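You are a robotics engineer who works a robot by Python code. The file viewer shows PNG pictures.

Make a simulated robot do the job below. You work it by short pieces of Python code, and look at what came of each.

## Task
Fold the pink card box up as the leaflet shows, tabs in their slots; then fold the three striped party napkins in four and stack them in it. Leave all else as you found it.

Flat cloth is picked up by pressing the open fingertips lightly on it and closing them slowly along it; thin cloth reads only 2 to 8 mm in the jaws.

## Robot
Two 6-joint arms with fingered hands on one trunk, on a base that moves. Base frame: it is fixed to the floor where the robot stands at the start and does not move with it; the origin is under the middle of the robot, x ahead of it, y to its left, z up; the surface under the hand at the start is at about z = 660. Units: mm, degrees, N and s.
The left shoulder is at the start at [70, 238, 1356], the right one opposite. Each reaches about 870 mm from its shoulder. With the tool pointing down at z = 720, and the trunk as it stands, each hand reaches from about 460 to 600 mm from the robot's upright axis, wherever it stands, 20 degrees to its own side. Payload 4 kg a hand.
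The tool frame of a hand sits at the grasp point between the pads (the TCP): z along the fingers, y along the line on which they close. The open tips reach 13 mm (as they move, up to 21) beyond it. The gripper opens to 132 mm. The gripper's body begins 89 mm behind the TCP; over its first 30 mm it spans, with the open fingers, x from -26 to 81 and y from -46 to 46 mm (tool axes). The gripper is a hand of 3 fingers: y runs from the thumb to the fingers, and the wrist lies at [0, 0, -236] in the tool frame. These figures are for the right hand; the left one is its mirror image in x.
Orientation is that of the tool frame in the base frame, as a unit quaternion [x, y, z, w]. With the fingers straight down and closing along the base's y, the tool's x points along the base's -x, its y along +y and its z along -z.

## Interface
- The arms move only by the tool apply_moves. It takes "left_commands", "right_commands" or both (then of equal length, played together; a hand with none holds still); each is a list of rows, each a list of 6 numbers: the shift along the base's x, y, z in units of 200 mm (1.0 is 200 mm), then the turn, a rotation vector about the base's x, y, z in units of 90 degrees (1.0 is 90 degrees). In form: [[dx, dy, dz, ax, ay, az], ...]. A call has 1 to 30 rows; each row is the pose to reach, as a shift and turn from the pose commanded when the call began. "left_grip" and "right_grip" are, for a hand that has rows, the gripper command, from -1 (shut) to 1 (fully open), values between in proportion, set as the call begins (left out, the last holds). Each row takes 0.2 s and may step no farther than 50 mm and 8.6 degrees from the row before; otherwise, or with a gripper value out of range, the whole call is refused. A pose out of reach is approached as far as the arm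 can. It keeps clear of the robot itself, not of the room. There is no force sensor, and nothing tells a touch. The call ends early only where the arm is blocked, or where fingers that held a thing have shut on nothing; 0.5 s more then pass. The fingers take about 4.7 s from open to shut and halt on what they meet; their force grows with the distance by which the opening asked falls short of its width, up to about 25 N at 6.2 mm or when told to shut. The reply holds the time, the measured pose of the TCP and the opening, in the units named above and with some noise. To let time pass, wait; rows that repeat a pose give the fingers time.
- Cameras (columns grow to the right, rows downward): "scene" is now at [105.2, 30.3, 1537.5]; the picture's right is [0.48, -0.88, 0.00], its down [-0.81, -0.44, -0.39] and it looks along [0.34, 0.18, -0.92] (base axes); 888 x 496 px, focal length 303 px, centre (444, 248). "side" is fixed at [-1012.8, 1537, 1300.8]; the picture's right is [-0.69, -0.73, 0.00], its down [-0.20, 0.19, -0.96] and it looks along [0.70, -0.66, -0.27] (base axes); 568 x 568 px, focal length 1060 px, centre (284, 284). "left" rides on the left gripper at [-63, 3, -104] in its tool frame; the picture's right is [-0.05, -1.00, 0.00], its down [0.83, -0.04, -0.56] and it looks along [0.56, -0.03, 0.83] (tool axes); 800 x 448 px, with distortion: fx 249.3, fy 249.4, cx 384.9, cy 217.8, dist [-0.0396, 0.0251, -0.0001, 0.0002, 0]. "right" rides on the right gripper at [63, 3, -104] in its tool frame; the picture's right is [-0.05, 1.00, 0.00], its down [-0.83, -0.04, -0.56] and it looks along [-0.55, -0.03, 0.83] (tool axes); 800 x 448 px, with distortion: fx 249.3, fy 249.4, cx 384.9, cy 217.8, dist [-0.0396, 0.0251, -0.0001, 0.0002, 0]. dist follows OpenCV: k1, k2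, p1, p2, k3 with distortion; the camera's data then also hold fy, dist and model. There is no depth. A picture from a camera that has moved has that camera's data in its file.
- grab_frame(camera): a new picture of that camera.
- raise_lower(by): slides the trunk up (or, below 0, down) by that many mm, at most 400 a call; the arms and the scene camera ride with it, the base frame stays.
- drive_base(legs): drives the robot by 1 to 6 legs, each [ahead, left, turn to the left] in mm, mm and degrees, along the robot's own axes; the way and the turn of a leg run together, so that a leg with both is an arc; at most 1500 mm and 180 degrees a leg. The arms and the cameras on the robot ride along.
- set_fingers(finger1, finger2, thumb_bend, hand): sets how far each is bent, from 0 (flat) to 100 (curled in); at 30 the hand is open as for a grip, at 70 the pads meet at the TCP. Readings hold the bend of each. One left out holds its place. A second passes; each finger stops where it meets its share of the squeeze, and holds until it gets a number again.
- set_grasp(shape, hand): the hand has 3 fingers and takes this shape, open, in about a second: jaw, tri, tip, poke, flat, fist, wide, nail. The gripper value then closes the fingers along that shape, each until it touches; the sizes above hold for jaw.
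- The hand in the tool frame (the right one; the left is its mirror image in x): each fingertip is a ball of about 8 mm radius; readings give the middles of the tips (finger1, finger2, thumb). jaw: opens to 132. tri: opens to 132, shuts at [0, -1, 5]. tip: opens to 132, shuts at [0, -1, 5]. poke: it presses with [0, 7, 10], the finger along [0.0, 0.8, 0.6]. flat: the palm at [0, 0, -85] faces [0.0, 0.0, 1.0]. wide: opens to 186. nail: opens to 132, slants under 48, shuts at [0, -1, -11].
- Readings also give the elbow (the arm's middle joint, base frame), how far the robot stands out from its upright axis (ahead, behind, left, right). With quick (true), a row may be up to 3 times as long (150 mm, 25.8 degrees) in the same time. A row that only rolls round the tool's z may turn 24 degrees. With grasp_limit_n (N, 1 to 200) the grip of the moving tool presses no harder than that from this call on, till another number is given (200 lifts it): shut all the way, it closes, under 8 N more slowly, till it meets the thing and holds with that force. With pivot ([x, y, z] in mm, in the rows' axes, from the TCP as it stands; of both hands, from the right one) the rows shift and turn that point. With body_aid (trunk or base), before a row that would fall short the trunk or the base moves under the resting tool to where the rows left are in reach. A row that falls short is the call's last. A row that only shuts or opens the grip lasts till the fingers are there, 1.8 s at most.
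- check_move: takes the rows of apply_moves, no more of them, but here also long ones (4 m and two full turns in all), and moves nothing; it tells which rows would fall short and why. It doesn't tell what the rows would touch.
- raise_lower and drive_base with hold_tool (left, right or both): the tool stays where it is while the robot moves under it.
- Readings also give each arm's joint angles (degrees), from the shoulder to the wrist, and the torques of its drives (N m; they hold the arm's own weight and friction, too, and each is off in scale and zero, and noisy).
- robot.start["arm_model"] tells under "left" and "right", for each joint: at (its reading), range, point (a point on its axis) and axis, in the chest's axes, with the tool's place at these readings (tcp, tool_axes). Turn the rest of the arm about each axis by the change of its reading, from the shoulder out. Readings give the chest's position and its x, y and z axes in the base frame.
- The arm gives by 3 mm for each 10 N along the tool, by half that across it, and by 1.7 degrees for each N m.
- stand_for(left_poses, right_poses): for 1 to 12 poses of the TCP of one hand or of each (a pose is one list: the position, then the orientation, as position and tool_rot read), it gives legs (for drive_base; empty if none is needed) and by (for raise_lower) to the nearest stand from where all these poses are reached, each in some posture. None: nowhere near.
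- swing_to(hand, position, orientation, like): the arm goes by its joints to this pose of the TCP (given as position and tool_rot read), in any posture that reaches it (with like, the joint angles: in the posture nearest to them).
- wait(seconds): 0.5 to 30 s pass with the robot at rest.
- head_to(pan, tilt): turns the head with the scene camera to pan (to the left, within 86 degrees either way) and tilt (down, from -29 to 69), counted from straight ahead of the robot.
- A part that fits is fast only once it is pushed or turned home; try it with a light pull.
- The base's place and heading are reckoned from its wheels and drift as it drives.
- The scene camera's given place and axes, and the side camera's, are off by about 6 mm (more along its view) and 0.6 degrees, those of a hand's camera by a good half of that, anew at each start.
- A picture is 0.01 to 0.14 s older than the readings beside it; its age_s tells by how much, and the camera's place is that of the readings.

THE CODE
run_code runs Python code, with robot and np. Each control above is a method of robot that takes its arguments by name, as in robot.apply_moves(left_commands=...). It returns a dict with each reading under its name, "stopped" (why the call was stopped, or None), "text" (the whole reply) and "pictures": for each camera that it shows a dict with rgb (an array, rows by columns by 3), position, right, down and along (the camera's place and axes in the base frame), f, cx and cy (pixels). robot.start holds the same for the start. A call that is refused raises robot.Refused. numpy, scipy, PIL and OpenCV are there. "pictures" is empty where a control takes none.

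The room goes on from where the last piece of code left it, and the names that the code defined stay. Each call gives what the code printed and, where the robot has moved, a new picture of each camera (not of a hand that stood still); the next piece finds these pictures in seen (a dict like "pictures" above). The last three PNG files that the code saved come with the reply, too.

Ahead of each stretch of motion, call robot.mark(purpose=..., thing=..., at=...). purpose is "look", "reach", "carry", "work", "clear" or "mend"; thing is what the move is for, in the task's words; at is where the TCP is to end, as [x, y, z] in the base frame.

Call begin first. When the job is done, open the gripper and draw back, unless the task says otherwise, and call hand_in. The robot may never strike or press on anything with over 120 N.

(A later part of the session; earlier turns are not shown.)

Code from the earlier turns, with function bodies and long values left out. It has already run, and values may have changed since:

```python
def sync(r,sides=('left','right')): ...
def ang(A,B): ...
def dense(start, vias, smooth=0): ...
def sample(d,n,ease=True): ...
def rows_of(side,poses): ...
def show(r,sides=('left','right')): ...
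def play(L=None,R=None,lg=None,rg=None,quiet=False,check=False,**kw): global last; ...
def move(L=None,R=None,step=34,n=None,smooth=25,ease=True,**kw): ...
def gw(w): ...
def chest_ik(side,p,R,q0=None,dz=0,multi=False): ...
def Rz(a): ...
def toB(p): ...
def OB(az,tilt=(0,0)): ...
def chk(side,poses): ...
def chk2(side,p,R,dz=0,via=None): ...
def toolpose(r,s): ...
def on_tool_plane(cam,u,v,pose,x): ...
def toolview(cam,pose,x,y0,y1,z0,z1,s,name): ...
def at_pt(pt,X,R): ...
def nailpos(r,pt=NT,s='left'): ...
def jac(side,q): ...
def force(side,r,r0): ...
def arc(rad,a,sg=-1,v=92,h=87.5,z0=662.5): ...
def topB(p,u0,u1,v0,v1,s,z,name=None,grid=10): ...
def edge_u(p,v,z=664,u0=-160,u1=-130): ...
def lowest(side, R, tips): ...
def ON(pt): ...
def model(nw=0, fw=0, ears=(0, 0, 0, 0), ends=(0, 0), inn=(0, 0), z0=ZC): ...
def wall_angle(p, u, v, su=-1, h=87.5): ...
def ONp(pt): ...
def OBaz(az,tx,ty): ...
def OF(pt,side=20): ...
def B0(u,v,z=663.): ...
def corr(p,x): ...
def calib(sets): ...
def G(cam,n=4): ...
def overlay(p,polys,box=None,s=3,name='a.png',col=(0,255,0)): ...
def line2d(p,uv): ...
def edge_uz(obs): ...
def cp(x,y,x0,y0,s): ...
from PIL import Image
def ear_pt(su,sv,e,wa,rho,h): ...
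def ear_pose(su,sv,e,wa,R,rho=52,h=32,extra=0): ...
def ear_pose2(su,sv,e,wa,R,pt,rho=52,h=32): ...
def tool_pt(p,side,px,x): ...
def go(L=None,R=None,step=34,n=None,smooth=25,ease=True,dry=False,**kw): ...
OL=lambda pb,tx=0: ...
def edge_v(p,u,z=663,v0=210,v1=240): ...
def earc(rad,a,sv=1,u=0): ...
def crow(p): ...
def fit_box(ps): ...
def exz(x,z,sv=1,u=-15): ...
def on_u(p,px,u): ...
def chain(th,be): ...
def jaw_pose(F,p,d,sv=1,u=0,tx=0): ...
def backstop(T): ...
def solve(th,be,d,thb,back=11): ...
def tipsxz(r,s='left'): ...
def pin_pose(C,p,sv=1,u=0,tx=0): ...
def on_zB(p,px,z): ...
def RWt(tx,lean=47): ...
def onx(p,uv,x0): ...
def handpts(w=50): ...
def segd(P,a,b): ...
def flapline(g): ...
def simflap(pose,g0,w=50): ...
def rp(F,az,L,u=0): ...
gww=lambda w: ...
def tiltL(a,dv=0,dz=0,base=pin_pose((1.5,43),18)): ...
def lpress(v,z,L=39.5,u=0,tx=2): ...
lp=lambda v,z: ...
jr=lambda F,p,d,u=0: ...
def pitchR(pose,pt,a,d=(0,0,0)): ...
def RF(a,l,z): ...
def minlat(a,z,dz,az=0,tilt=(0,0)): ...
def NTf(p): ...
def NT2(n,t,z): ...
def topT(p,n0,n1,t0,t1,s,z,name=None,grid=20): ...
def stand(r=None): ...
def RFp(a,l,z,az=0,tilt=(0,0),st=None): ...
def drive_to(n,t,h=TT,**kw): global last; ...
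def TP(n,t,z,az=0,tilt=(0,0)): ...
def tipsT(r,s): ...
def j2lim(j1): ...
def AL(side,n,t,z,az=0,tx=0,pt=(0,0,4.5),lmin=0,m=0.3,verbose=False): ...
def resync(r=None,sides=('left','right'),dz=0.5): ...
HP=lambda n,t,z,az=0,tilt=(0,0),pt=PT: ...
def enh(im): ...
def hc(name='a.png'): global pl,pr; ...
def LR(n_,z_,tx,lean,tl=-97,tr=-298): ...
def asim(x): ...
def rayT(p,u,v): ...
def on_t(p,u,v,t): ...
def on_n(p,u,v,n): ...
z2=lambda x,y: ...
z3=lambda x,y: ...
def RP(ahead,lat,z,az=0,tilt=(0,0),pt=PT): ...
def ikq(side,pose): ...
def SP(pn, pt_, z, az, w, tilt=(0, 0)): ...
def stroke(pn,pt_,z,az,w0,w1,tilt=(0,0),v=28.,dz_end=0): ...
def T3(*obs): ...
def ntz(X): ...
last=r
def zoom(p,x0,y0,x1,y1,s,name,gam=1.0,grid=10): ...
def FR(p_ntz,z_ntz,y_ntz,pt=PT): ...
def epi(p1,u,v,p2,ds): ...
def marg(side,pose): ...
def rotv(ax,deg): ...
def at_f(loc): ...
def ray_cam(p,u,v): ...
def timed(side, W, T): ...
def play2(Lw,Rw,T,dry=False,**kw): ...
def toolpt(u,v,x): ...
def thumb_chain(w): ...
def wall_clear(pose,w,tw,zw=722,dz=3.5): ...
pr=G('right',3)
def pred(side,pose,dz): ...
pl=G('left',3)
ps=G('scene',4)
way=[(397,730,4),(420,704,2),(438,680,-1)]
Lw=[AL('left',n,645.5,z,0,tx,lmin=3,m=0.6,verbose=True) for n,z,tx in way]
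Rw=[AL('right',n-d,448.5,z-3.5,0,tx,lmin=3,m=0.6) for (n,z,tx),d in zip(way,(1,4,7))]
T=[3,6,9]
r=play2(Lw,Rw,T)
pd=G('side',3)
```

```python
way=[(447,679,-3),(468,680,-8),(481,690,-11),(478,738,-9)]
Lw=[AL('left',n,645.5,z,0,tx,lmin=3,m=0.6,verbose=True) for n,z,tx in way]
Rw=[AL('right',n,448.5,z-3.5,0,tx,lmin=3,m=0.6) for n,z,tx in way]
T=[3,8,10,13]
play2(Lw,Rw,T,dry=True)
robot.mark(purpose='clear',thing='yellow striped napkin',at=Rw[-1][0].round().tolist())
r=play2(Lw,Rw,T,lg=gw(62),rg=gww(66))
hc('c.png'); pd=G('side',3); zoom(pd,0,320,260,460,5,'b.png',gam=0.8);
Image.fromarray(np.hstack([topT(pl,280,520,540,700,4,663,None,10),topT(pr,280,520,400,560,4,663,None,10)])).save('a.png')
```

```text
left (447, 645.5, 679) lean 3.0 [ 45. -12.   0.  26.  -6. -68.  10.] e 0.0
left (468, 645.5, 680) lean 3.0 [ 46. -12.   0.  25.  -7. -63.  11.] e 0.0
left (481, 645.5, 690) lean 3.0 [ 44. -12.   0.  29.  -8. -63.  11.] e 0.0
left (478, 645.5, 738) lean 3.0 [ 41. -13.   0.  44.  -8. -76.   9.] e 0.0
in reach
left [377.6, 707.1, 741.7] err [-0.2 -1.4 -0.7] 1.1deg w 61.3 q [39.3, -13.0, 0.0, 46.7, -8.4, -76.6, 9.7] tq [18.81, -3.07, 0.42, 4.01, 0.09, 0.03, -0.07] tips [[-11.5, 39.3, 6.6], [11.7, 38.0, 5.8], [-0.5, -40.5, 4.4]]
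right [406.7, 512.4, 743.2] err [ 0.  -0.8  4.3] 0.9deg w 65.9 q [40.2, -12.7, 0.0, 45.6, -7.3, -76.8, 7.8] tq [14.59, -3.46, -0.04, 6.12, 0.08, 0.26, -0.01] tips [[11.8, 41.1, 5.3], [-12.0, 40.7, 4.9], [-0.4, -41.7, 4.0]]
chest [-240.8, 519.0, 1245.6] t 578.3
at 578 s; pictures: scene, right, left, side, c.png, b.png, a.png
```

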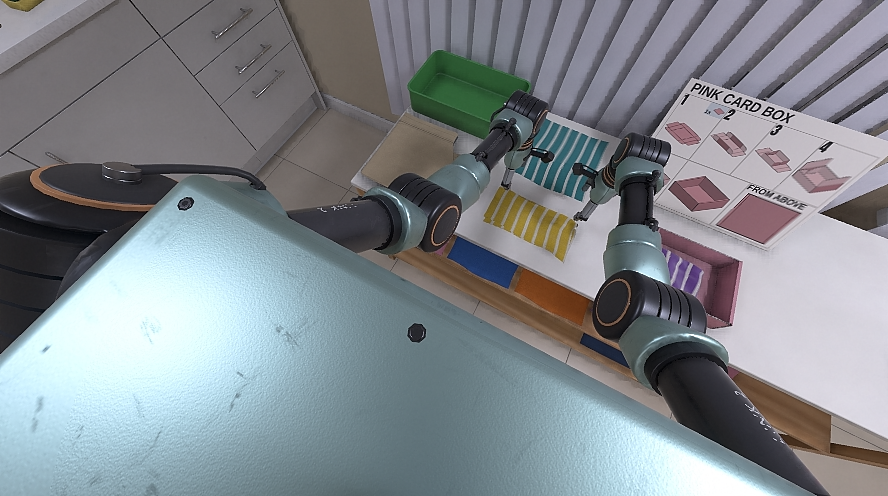

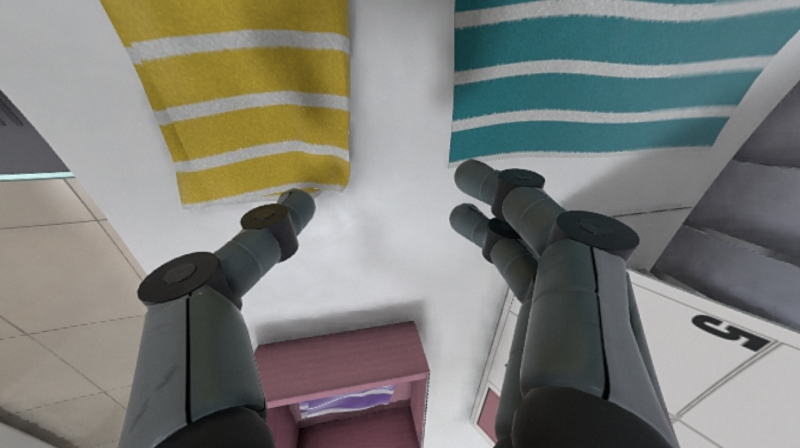

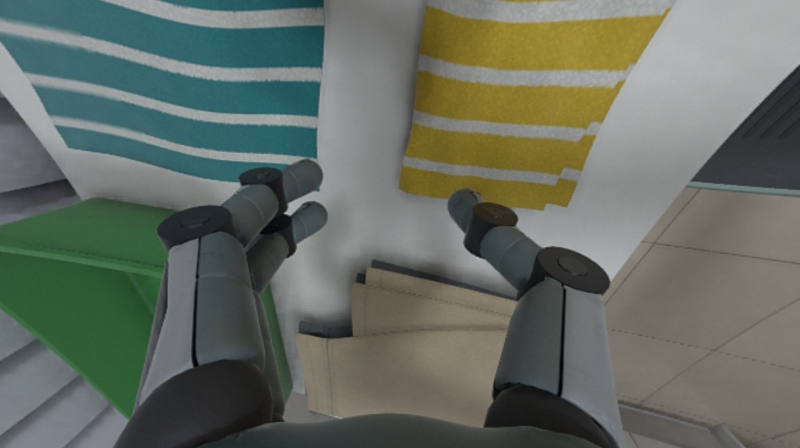

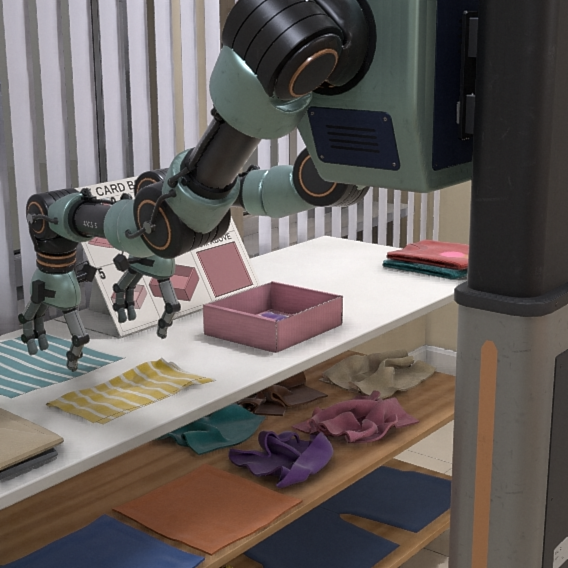

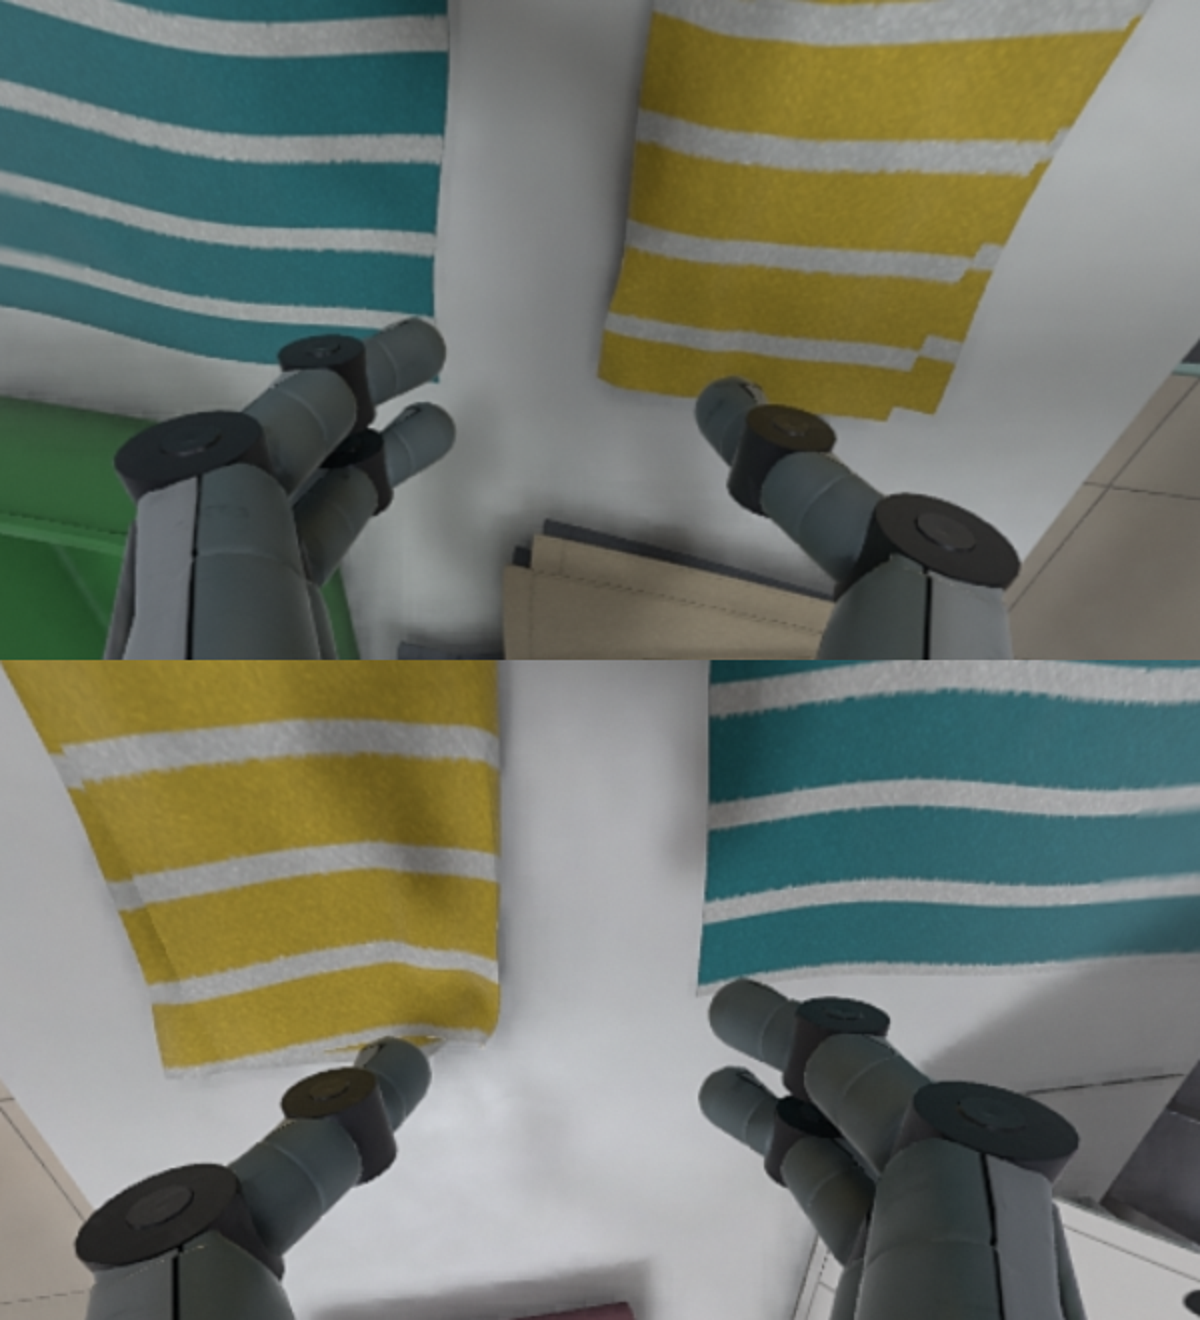

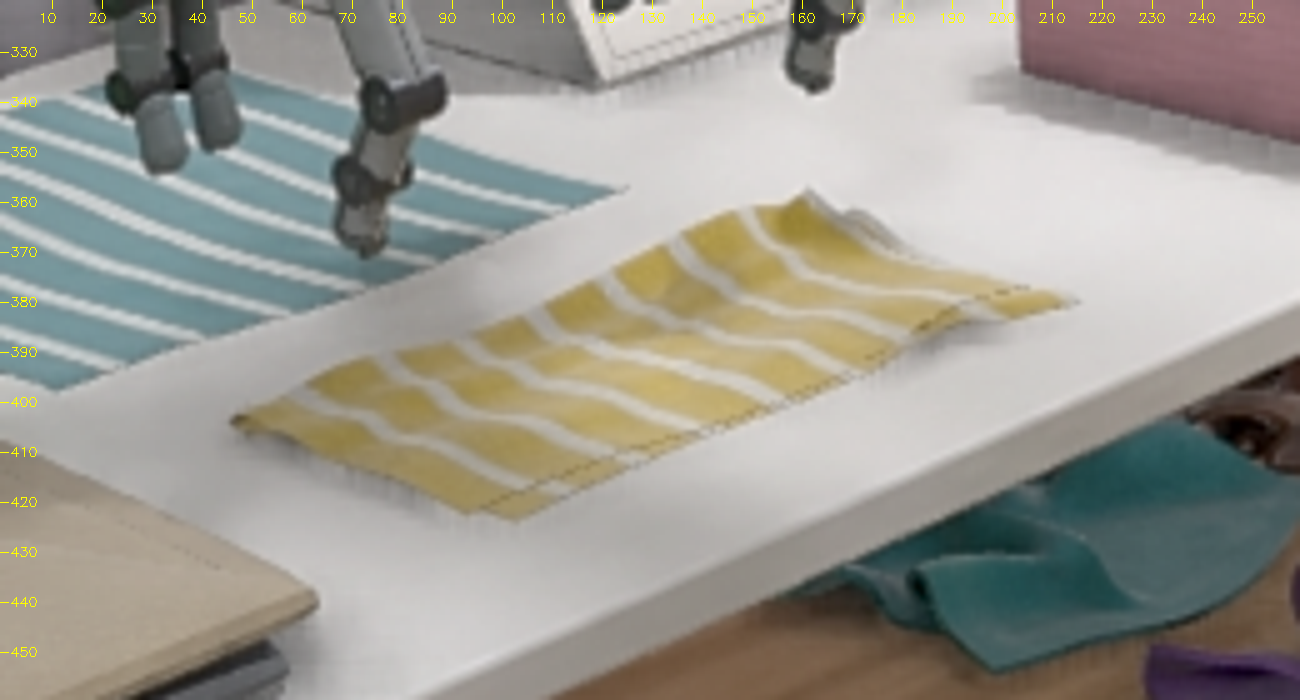

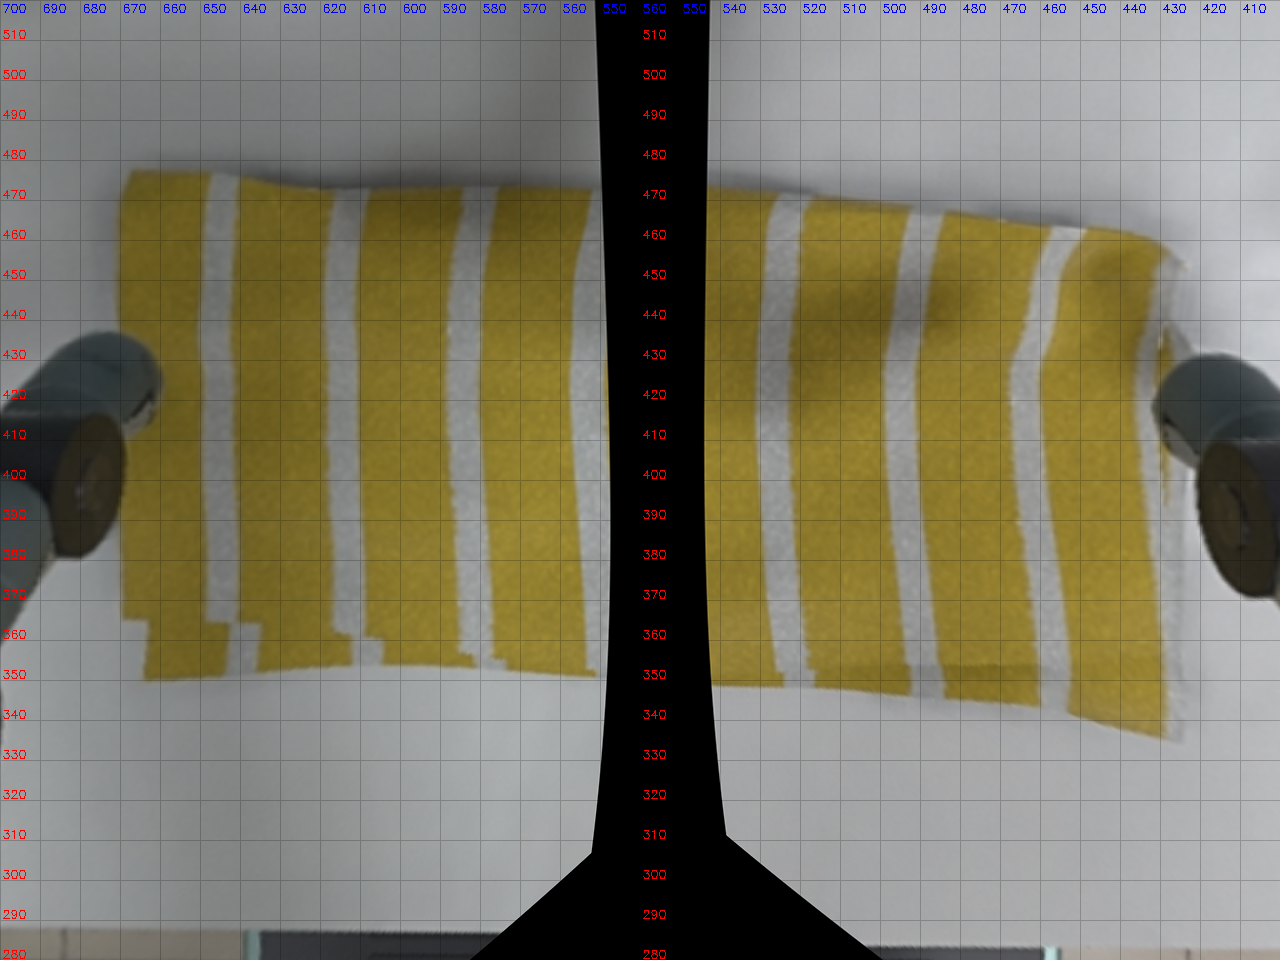

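```python
ps=G('scene',4)
Image.fromarray(np.hstack([topT(ps,280,900,650,1150,1,662,None,50),topT(ps,280,900,650,1150,1,800,None,50)])).resize((2000,1240)).save('a.png')
zoom(ps,340,30,560,210,6,'b.png'); Image.fromarray(pl['rgb']).resize((1600,896)).save('c.png')
```

```text
at 578 s; pictures: a.png, b.png, c.png
```

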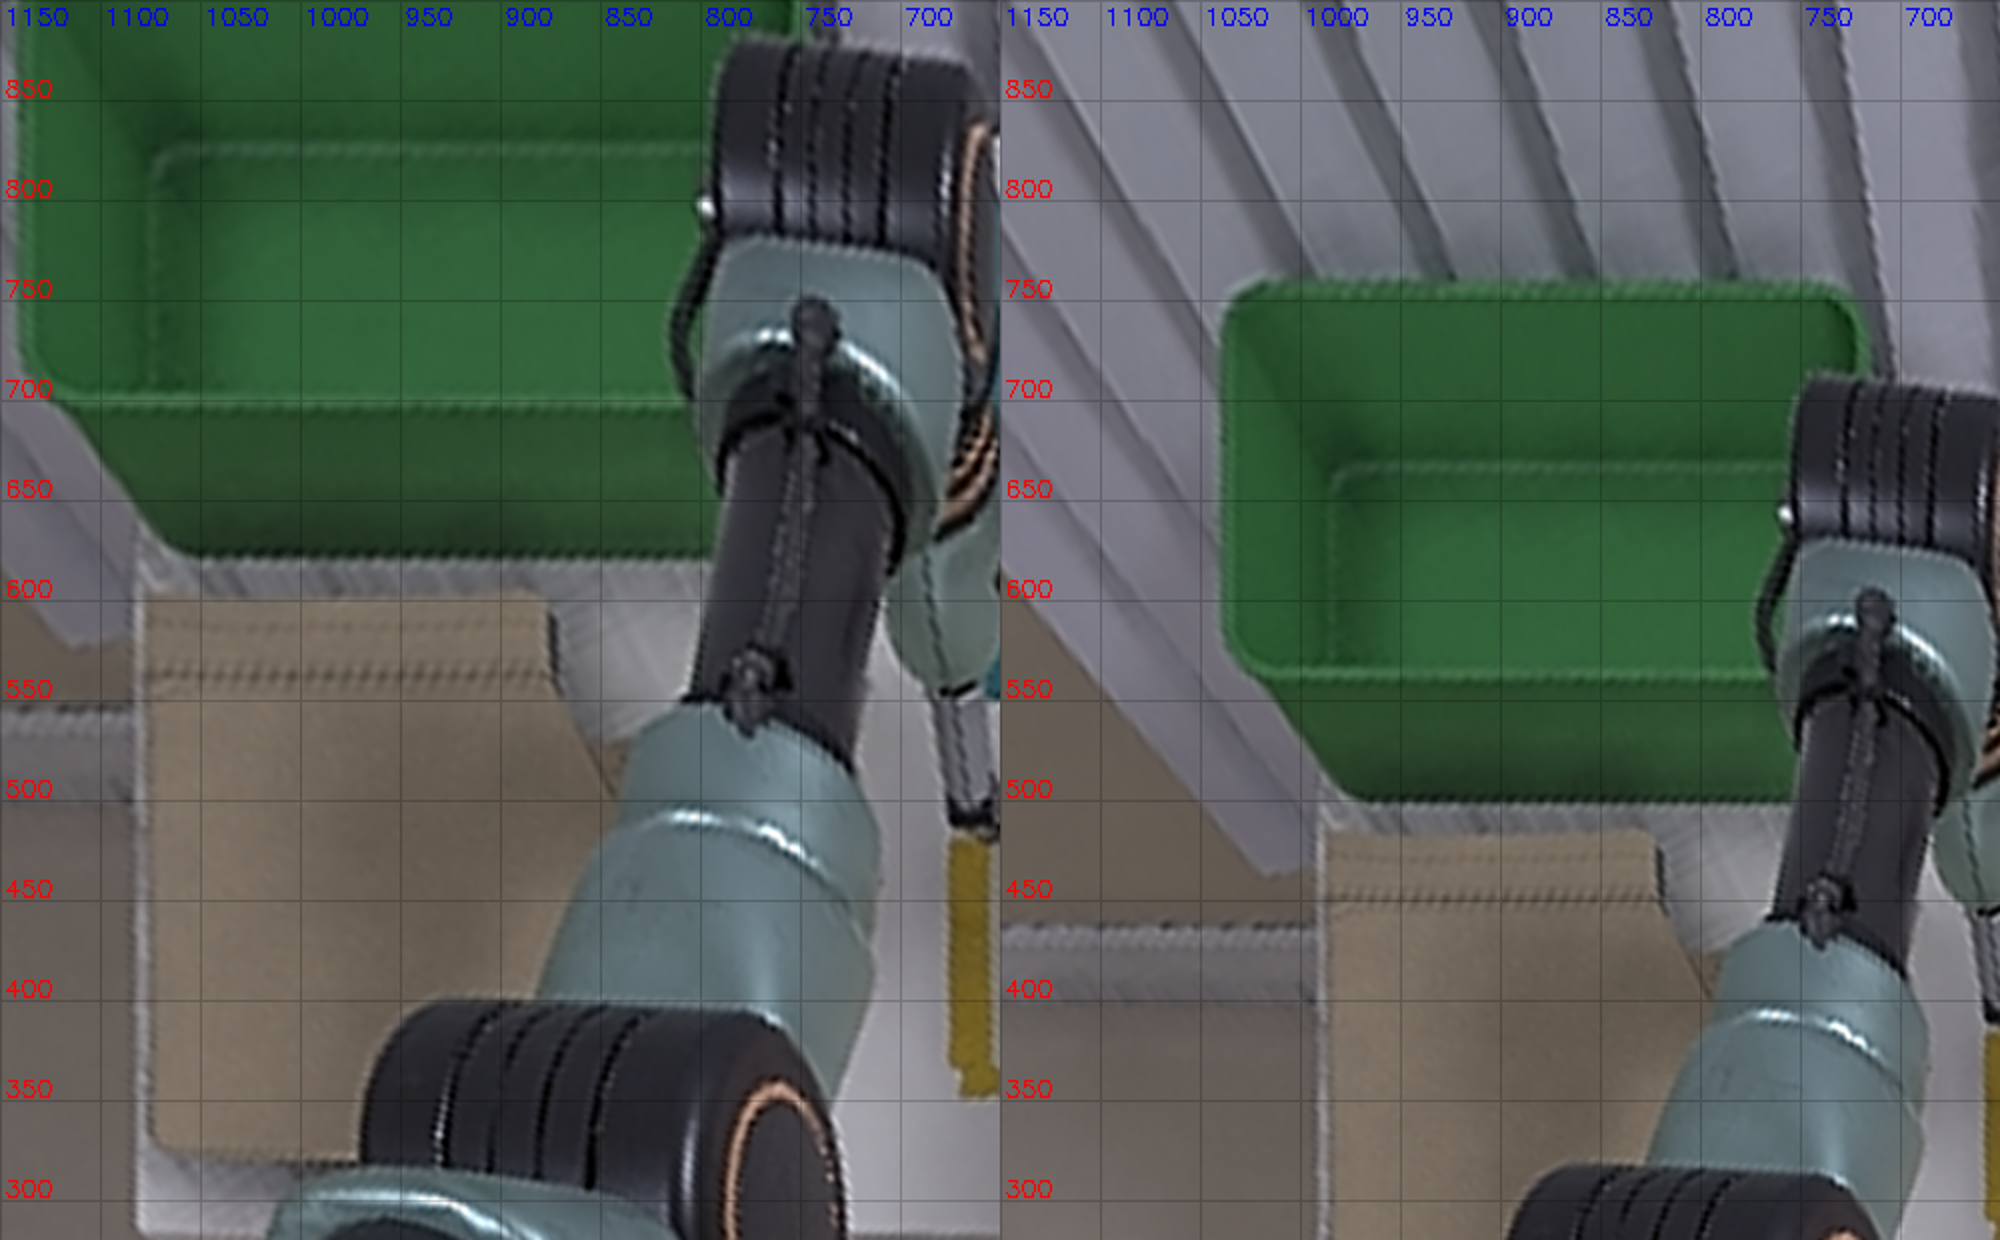

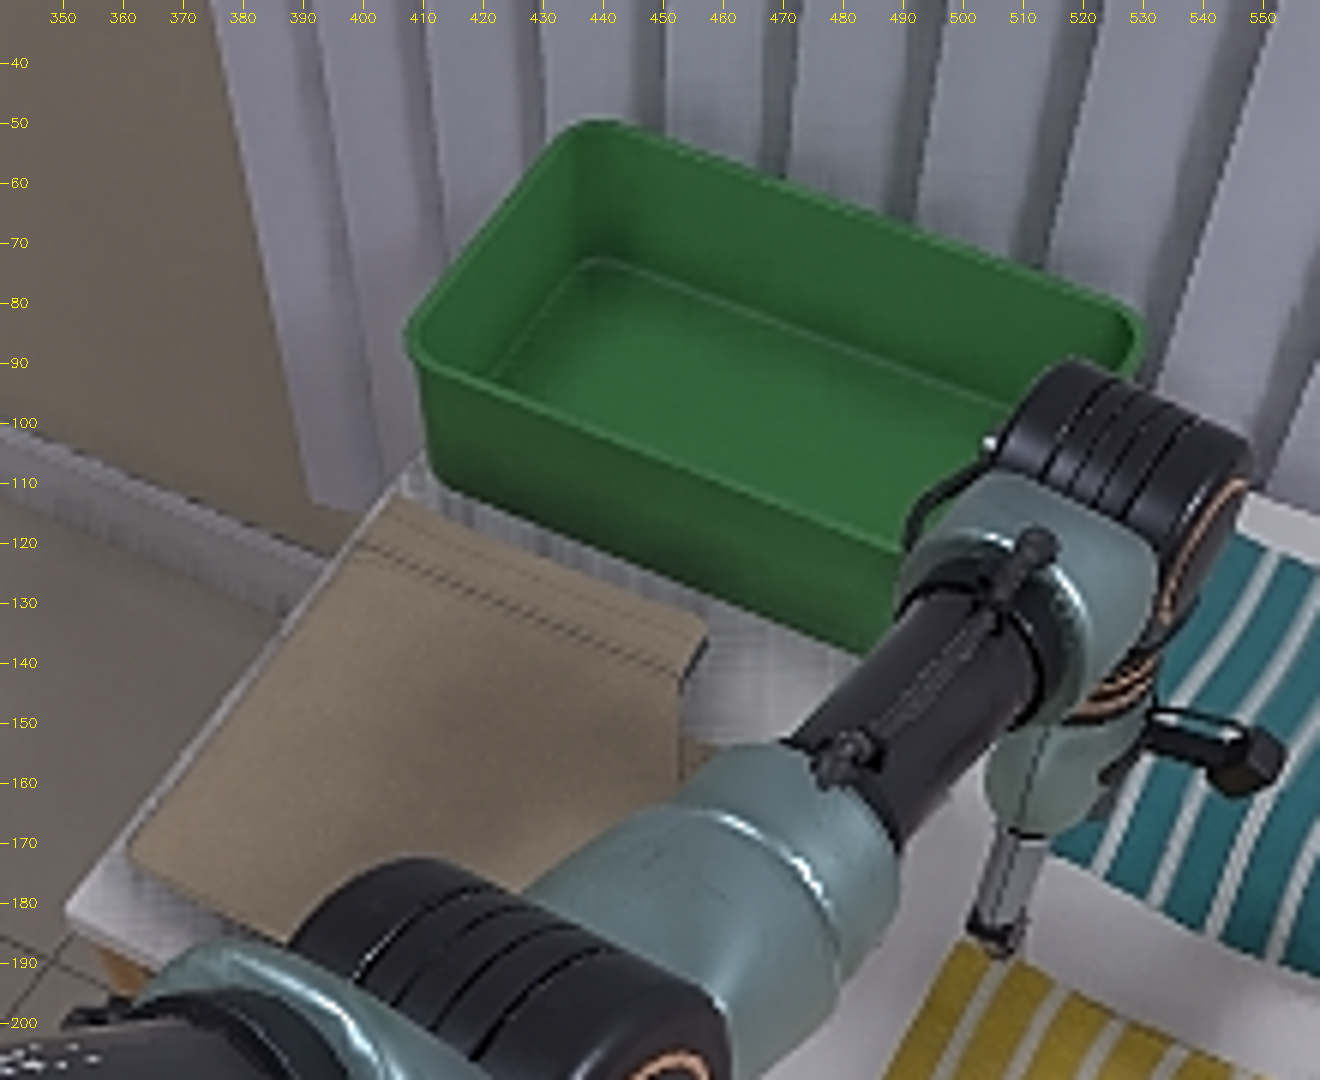

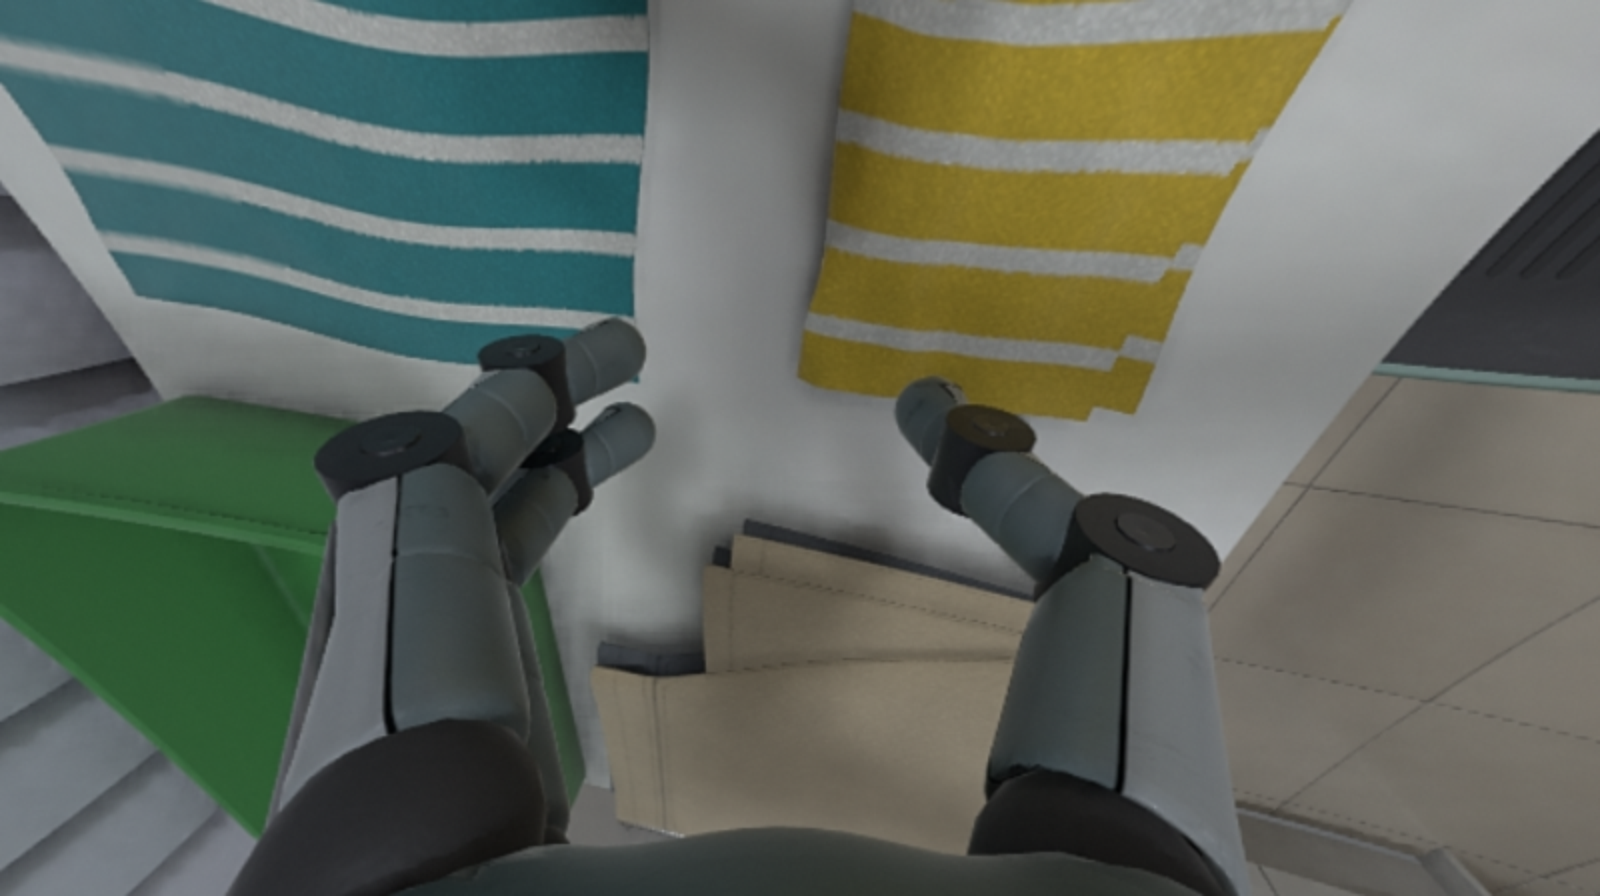

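```python
Lp=RP(590,130,770,0,(0,3)); Rp=RP(570,-155,735,90,(0,0))
robot.mark(purpose='reach',thing='yellow striped napkin, middle for the second fold',at=NT2(429,553,738).round().tolist())
r=go(L=[Lp],R=[Rp],n=13,ease=False)
r=drive_to(-142,709); resync()
ps=G('scene',4); pr=G('right',3)
Image.fromarray(topT(pr,320,510,400,700,5,663,None,10)).save('a.png'); print(tipsT(r,'right'))
```

```text
left [324.3, 729.2, 773.9] err [-0.1 -0.8 -0.6] 1.4deg w 61.3 q [34.2, -11.3, 0.0, 62.4, -6.3, -95.7, 6.3] tq [17.87, -2.46, 0.47, 4.11, 0.03, -0.08, -0.07] tips [[-11.5, 39.3, 6.6], [11.7, 38.0, 5.8], [-0.5, -40.5, 4.4]]
right [343.3, 443.7, 743.6] err [ 0.  -1.   4.1] 1.1deg w 65.9 q [30.6, -9.5, 0.0, 63.1, -8.1, -94.9, -85.7] tq [12.46, -2.04, -0.09, 5.95, 0.08, -0.12, -0.01] tips [[11.8, 41.1, 5.3], [-12.0, 40.7, 4.9], [-0.4, -41.7, 4.0]]
chest [-240.7, 518.9, 1245.6] t 581.5
leg [21.0, 158.4, 0.6] now [-145.1  707.4] 8.8 None
left [319.9, 898.7, 773.6] err [ 3.7  1.1 -0.9] 1.2deg w 61.3 q [34.3, -11.2, 0.0, 62.3, -6.3, -95.7, 6.3] tq [18.11, -2.77, 0.42, 4.21, 0.13, -0.05, -0.04] tips [[-11.5, 39.3, 6.6], [11.7, 38.0, 5.8], [-0.5, -40.5, 4.4]]
right [342.8, 613.5, 743.8] err [2.7 0.9 4.3] 1.2deg w 65.9 q [30.7, -9.5, 0.0, 63.0, -8.1, -94.9, -85.5] tq [12.81, -2.74, -0.02, 6.03, -0.12, -0.08, -0.04] tips [[11.8, 41.1, 5.3], [-12.0, 40.7, 4.9], [-0.4, -41.7, 4.0]]
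chest [-242.2, 680.8, 1245.6] t 583.3
[[416.5, 597.8, 738.6], [440.3, 597.6, 738.6], [429.4, 515.1, 739.9]]
at 583 s; pictures: scene, right, left, side, a.png
```

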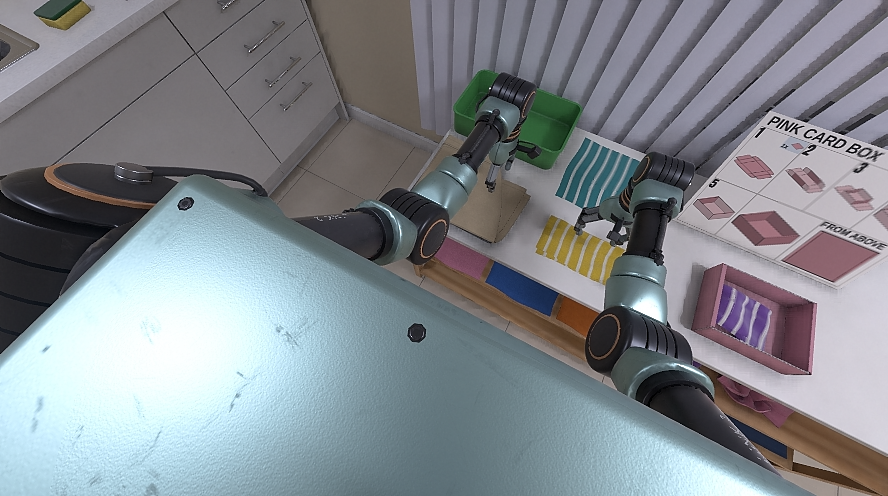

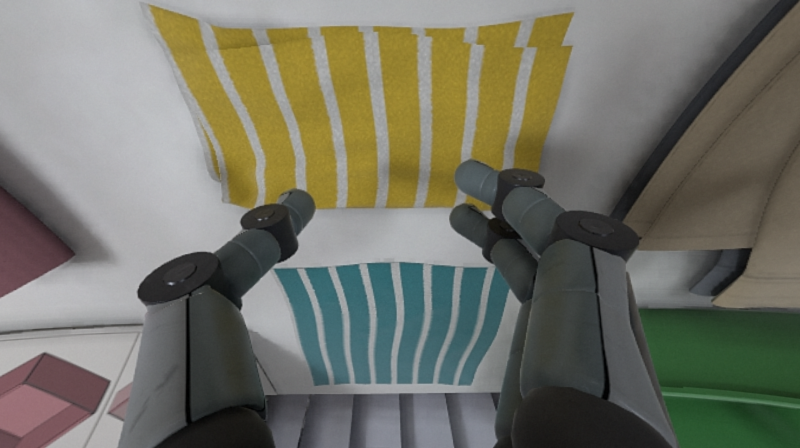

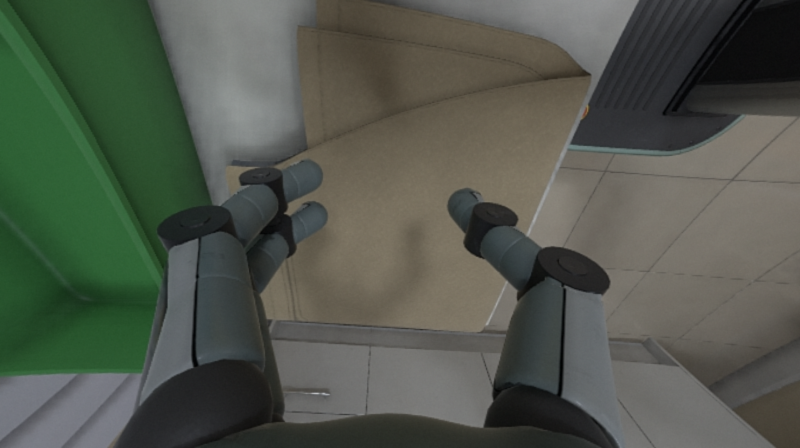

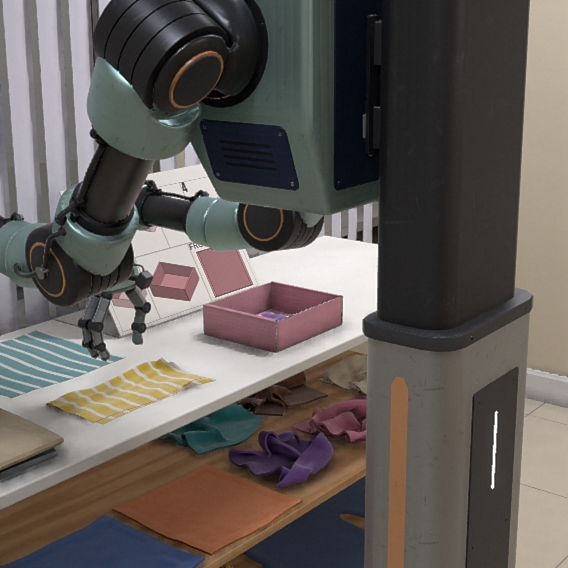

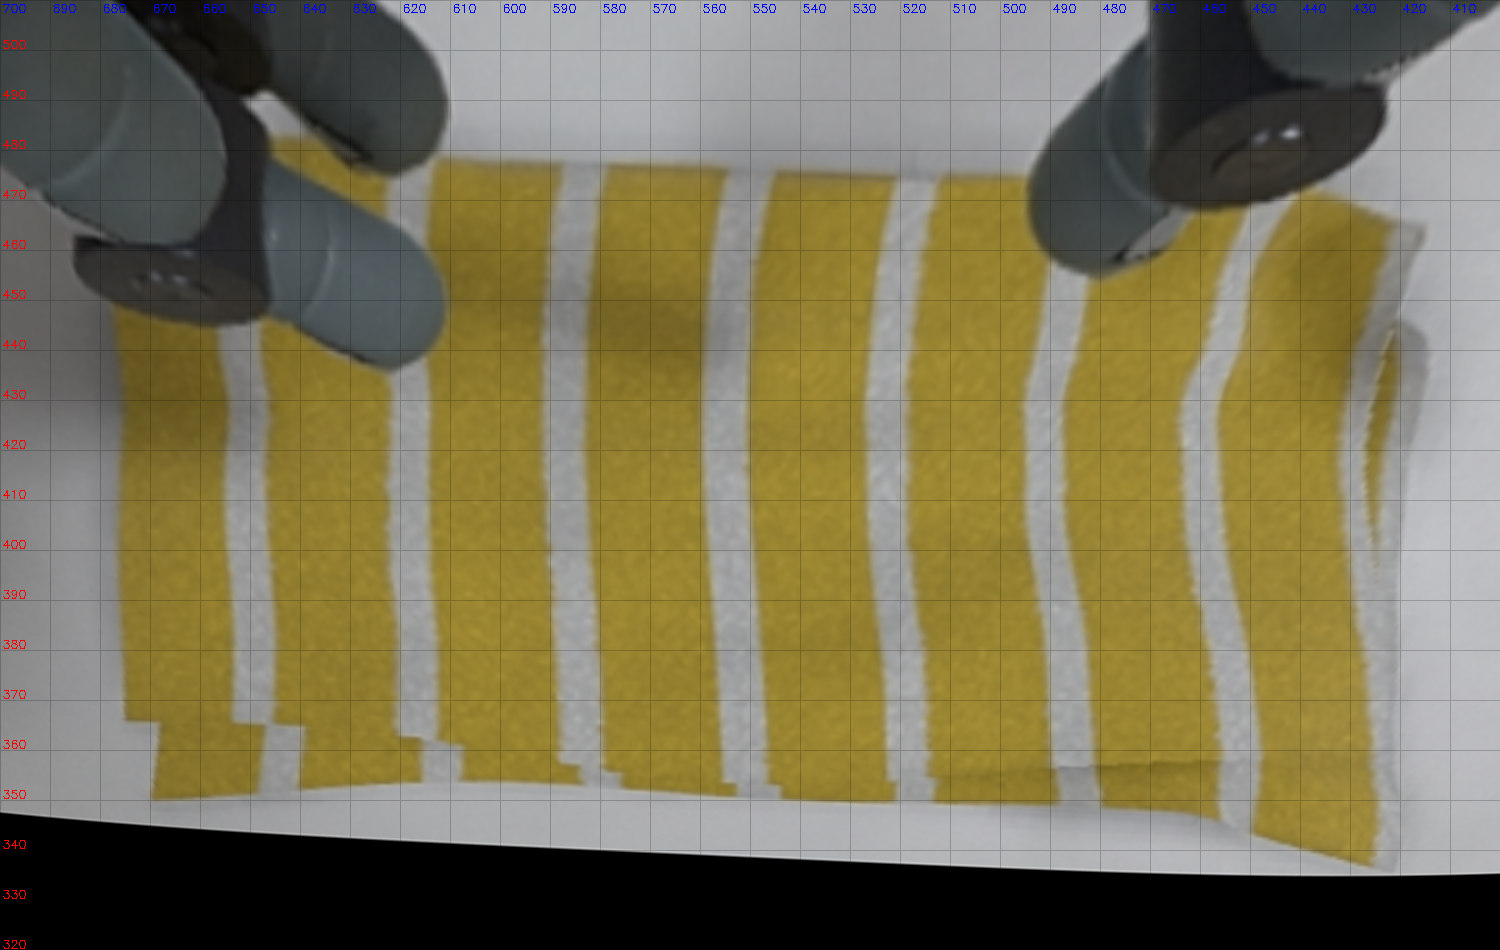

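```python
r0=last
P1=HP(429,555,690,90,(0,-0.7)); P2=HP(429,555,666.5,90,(0,-0.7))
robot.mark(purpose='reach',thing='yellow striped napkin, middle for the second fold',at=P2[0].round().tolist())
r=play2(None,[P1,P2],[3,6])
print(tipsT(r,'right'),force('right',r,r0)); pr=G('right',2); zoom(pr,150,0,650,330,3,'a.png',grid=0);
```

```text
right [343.6, 611.0, 675.6] err [ 0.3 -0.7  4.6] 1.0deg w 65.9 q [33.3, -7.8, 0.0, 46.6, -5.9, -81.0, -84.0] tq [12.02, -1.74, 0.09, 5.78, -0.01, 0.05, -0.04] tips [[11.8, 41.1, 5.3], [-12.0, 40.7, 4.9], [-0.4, -41.7, 4.0]]
chest [-242.3, 679.7, 1245.6] t 584.9
[[417.4, 595.4, 671.0], [441.2, 595.0, 671.0], [429.4, 512.6, 671.1]] [-0.6  1.   2.1]
at 585 s; pictures: scene, right, side, a.png
```

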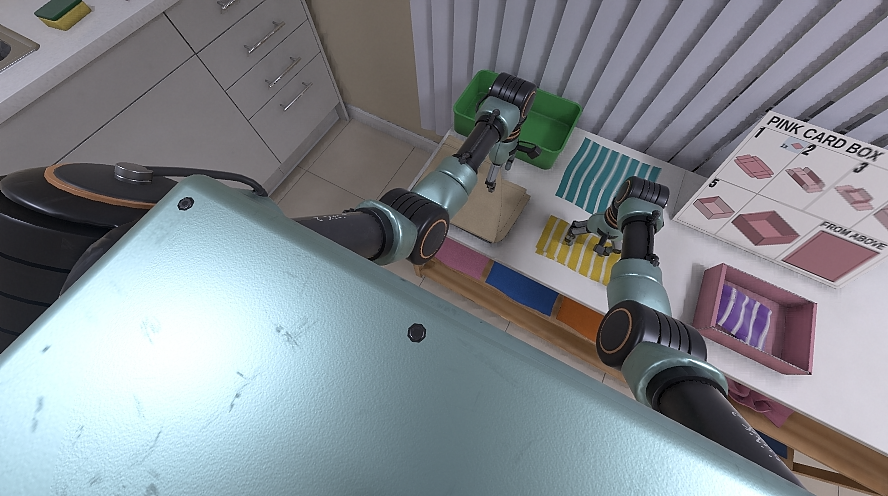

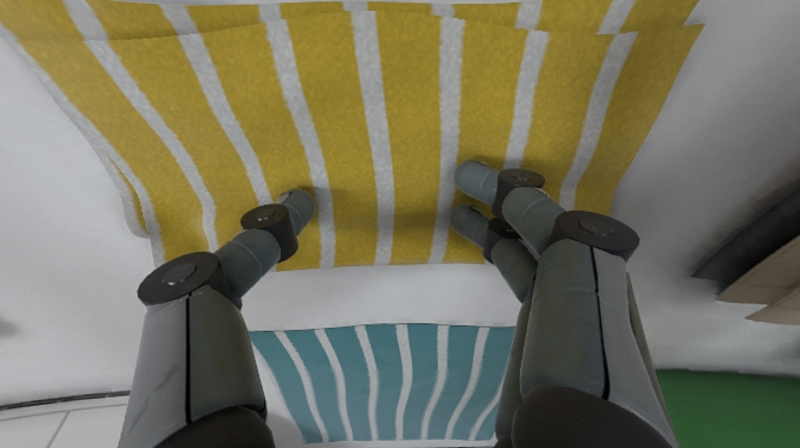

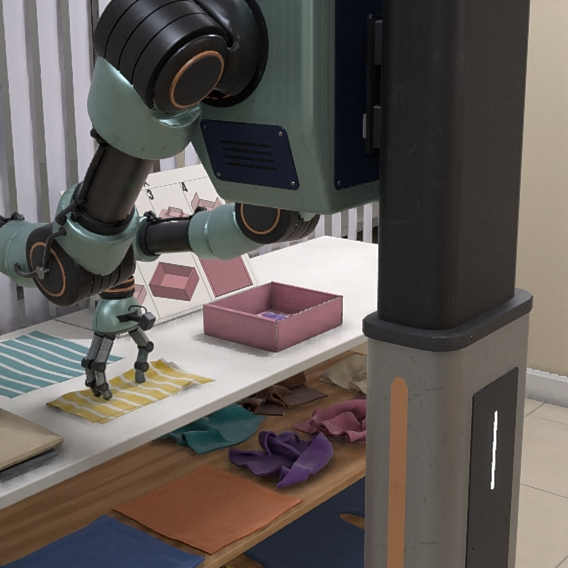

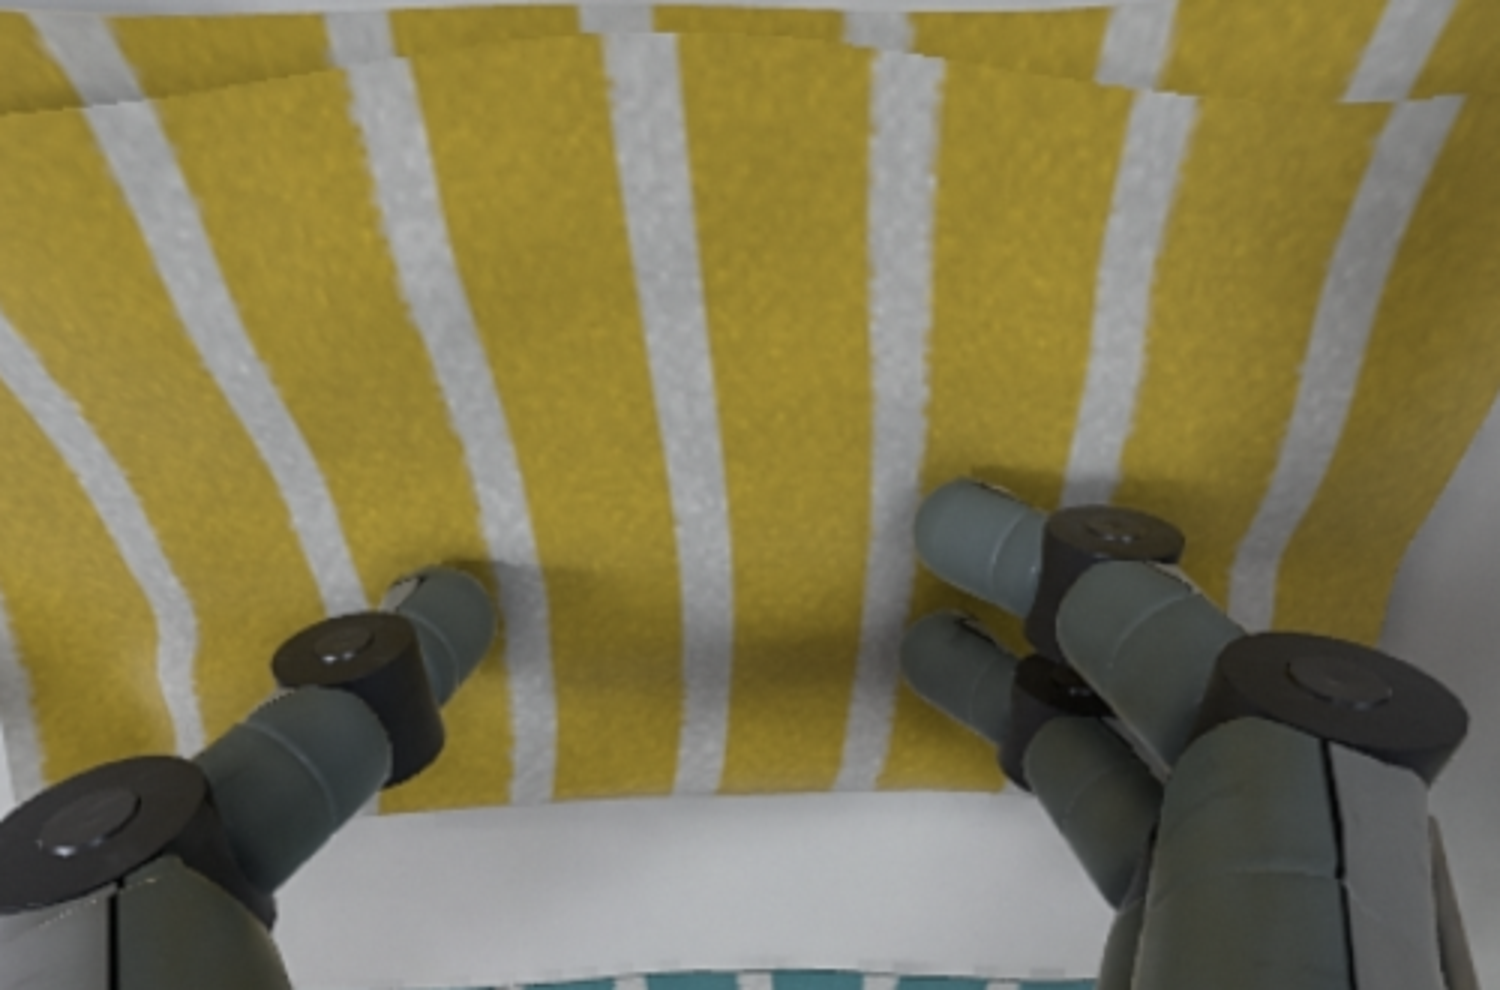

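```python
P2=HP(429,555,665.4,90,(0,-0.7))
robot.mark(purpose='work',thing='yellow striped napkin: pinch for the second fold',at=P2[0].round().tolist())
r=play(R=[P2]*3,rg=gww(30),grasp_limit_n=10)
print(tipsT(r,'right'),force('right',r,r0)); pr=G('right',2); zoom(pr,50,0,750,330,2,'a.png',grid=0);
Image.fromarray(topT(pr,350,510,420,680,5,663,None,10)).save('c.png')
pd=G('side',4); zoom(pd,30,330,230,440,6,'b.png');
```

```text
right [343.4, 611.3, 674.3] err [ 0.1 -0.4  4.4] 1.0deg w 30.2 q [33.3, -7.9, 0.0, 46.4, -6.0, -80.7, -84.0] tq [12.38, -2.36, 0.09, 5.42, 0.09, 0.04, -0.05] tips [[12.1, 19.8, 4.4], [-11.6, 20.0, 2.6], [0.6, -18.2, 0.7]]
chest [-242.1, 679.7, 1245.5] t 586.0
[[416.9, 574.5, 670.3], [440.6, 574.6, 671.7], [428.4, 536.4, 673.4]] [-0.7  0.2  1.9]
at 587 s; pictures: scene, right, side, a.png, c.png, b.png
```

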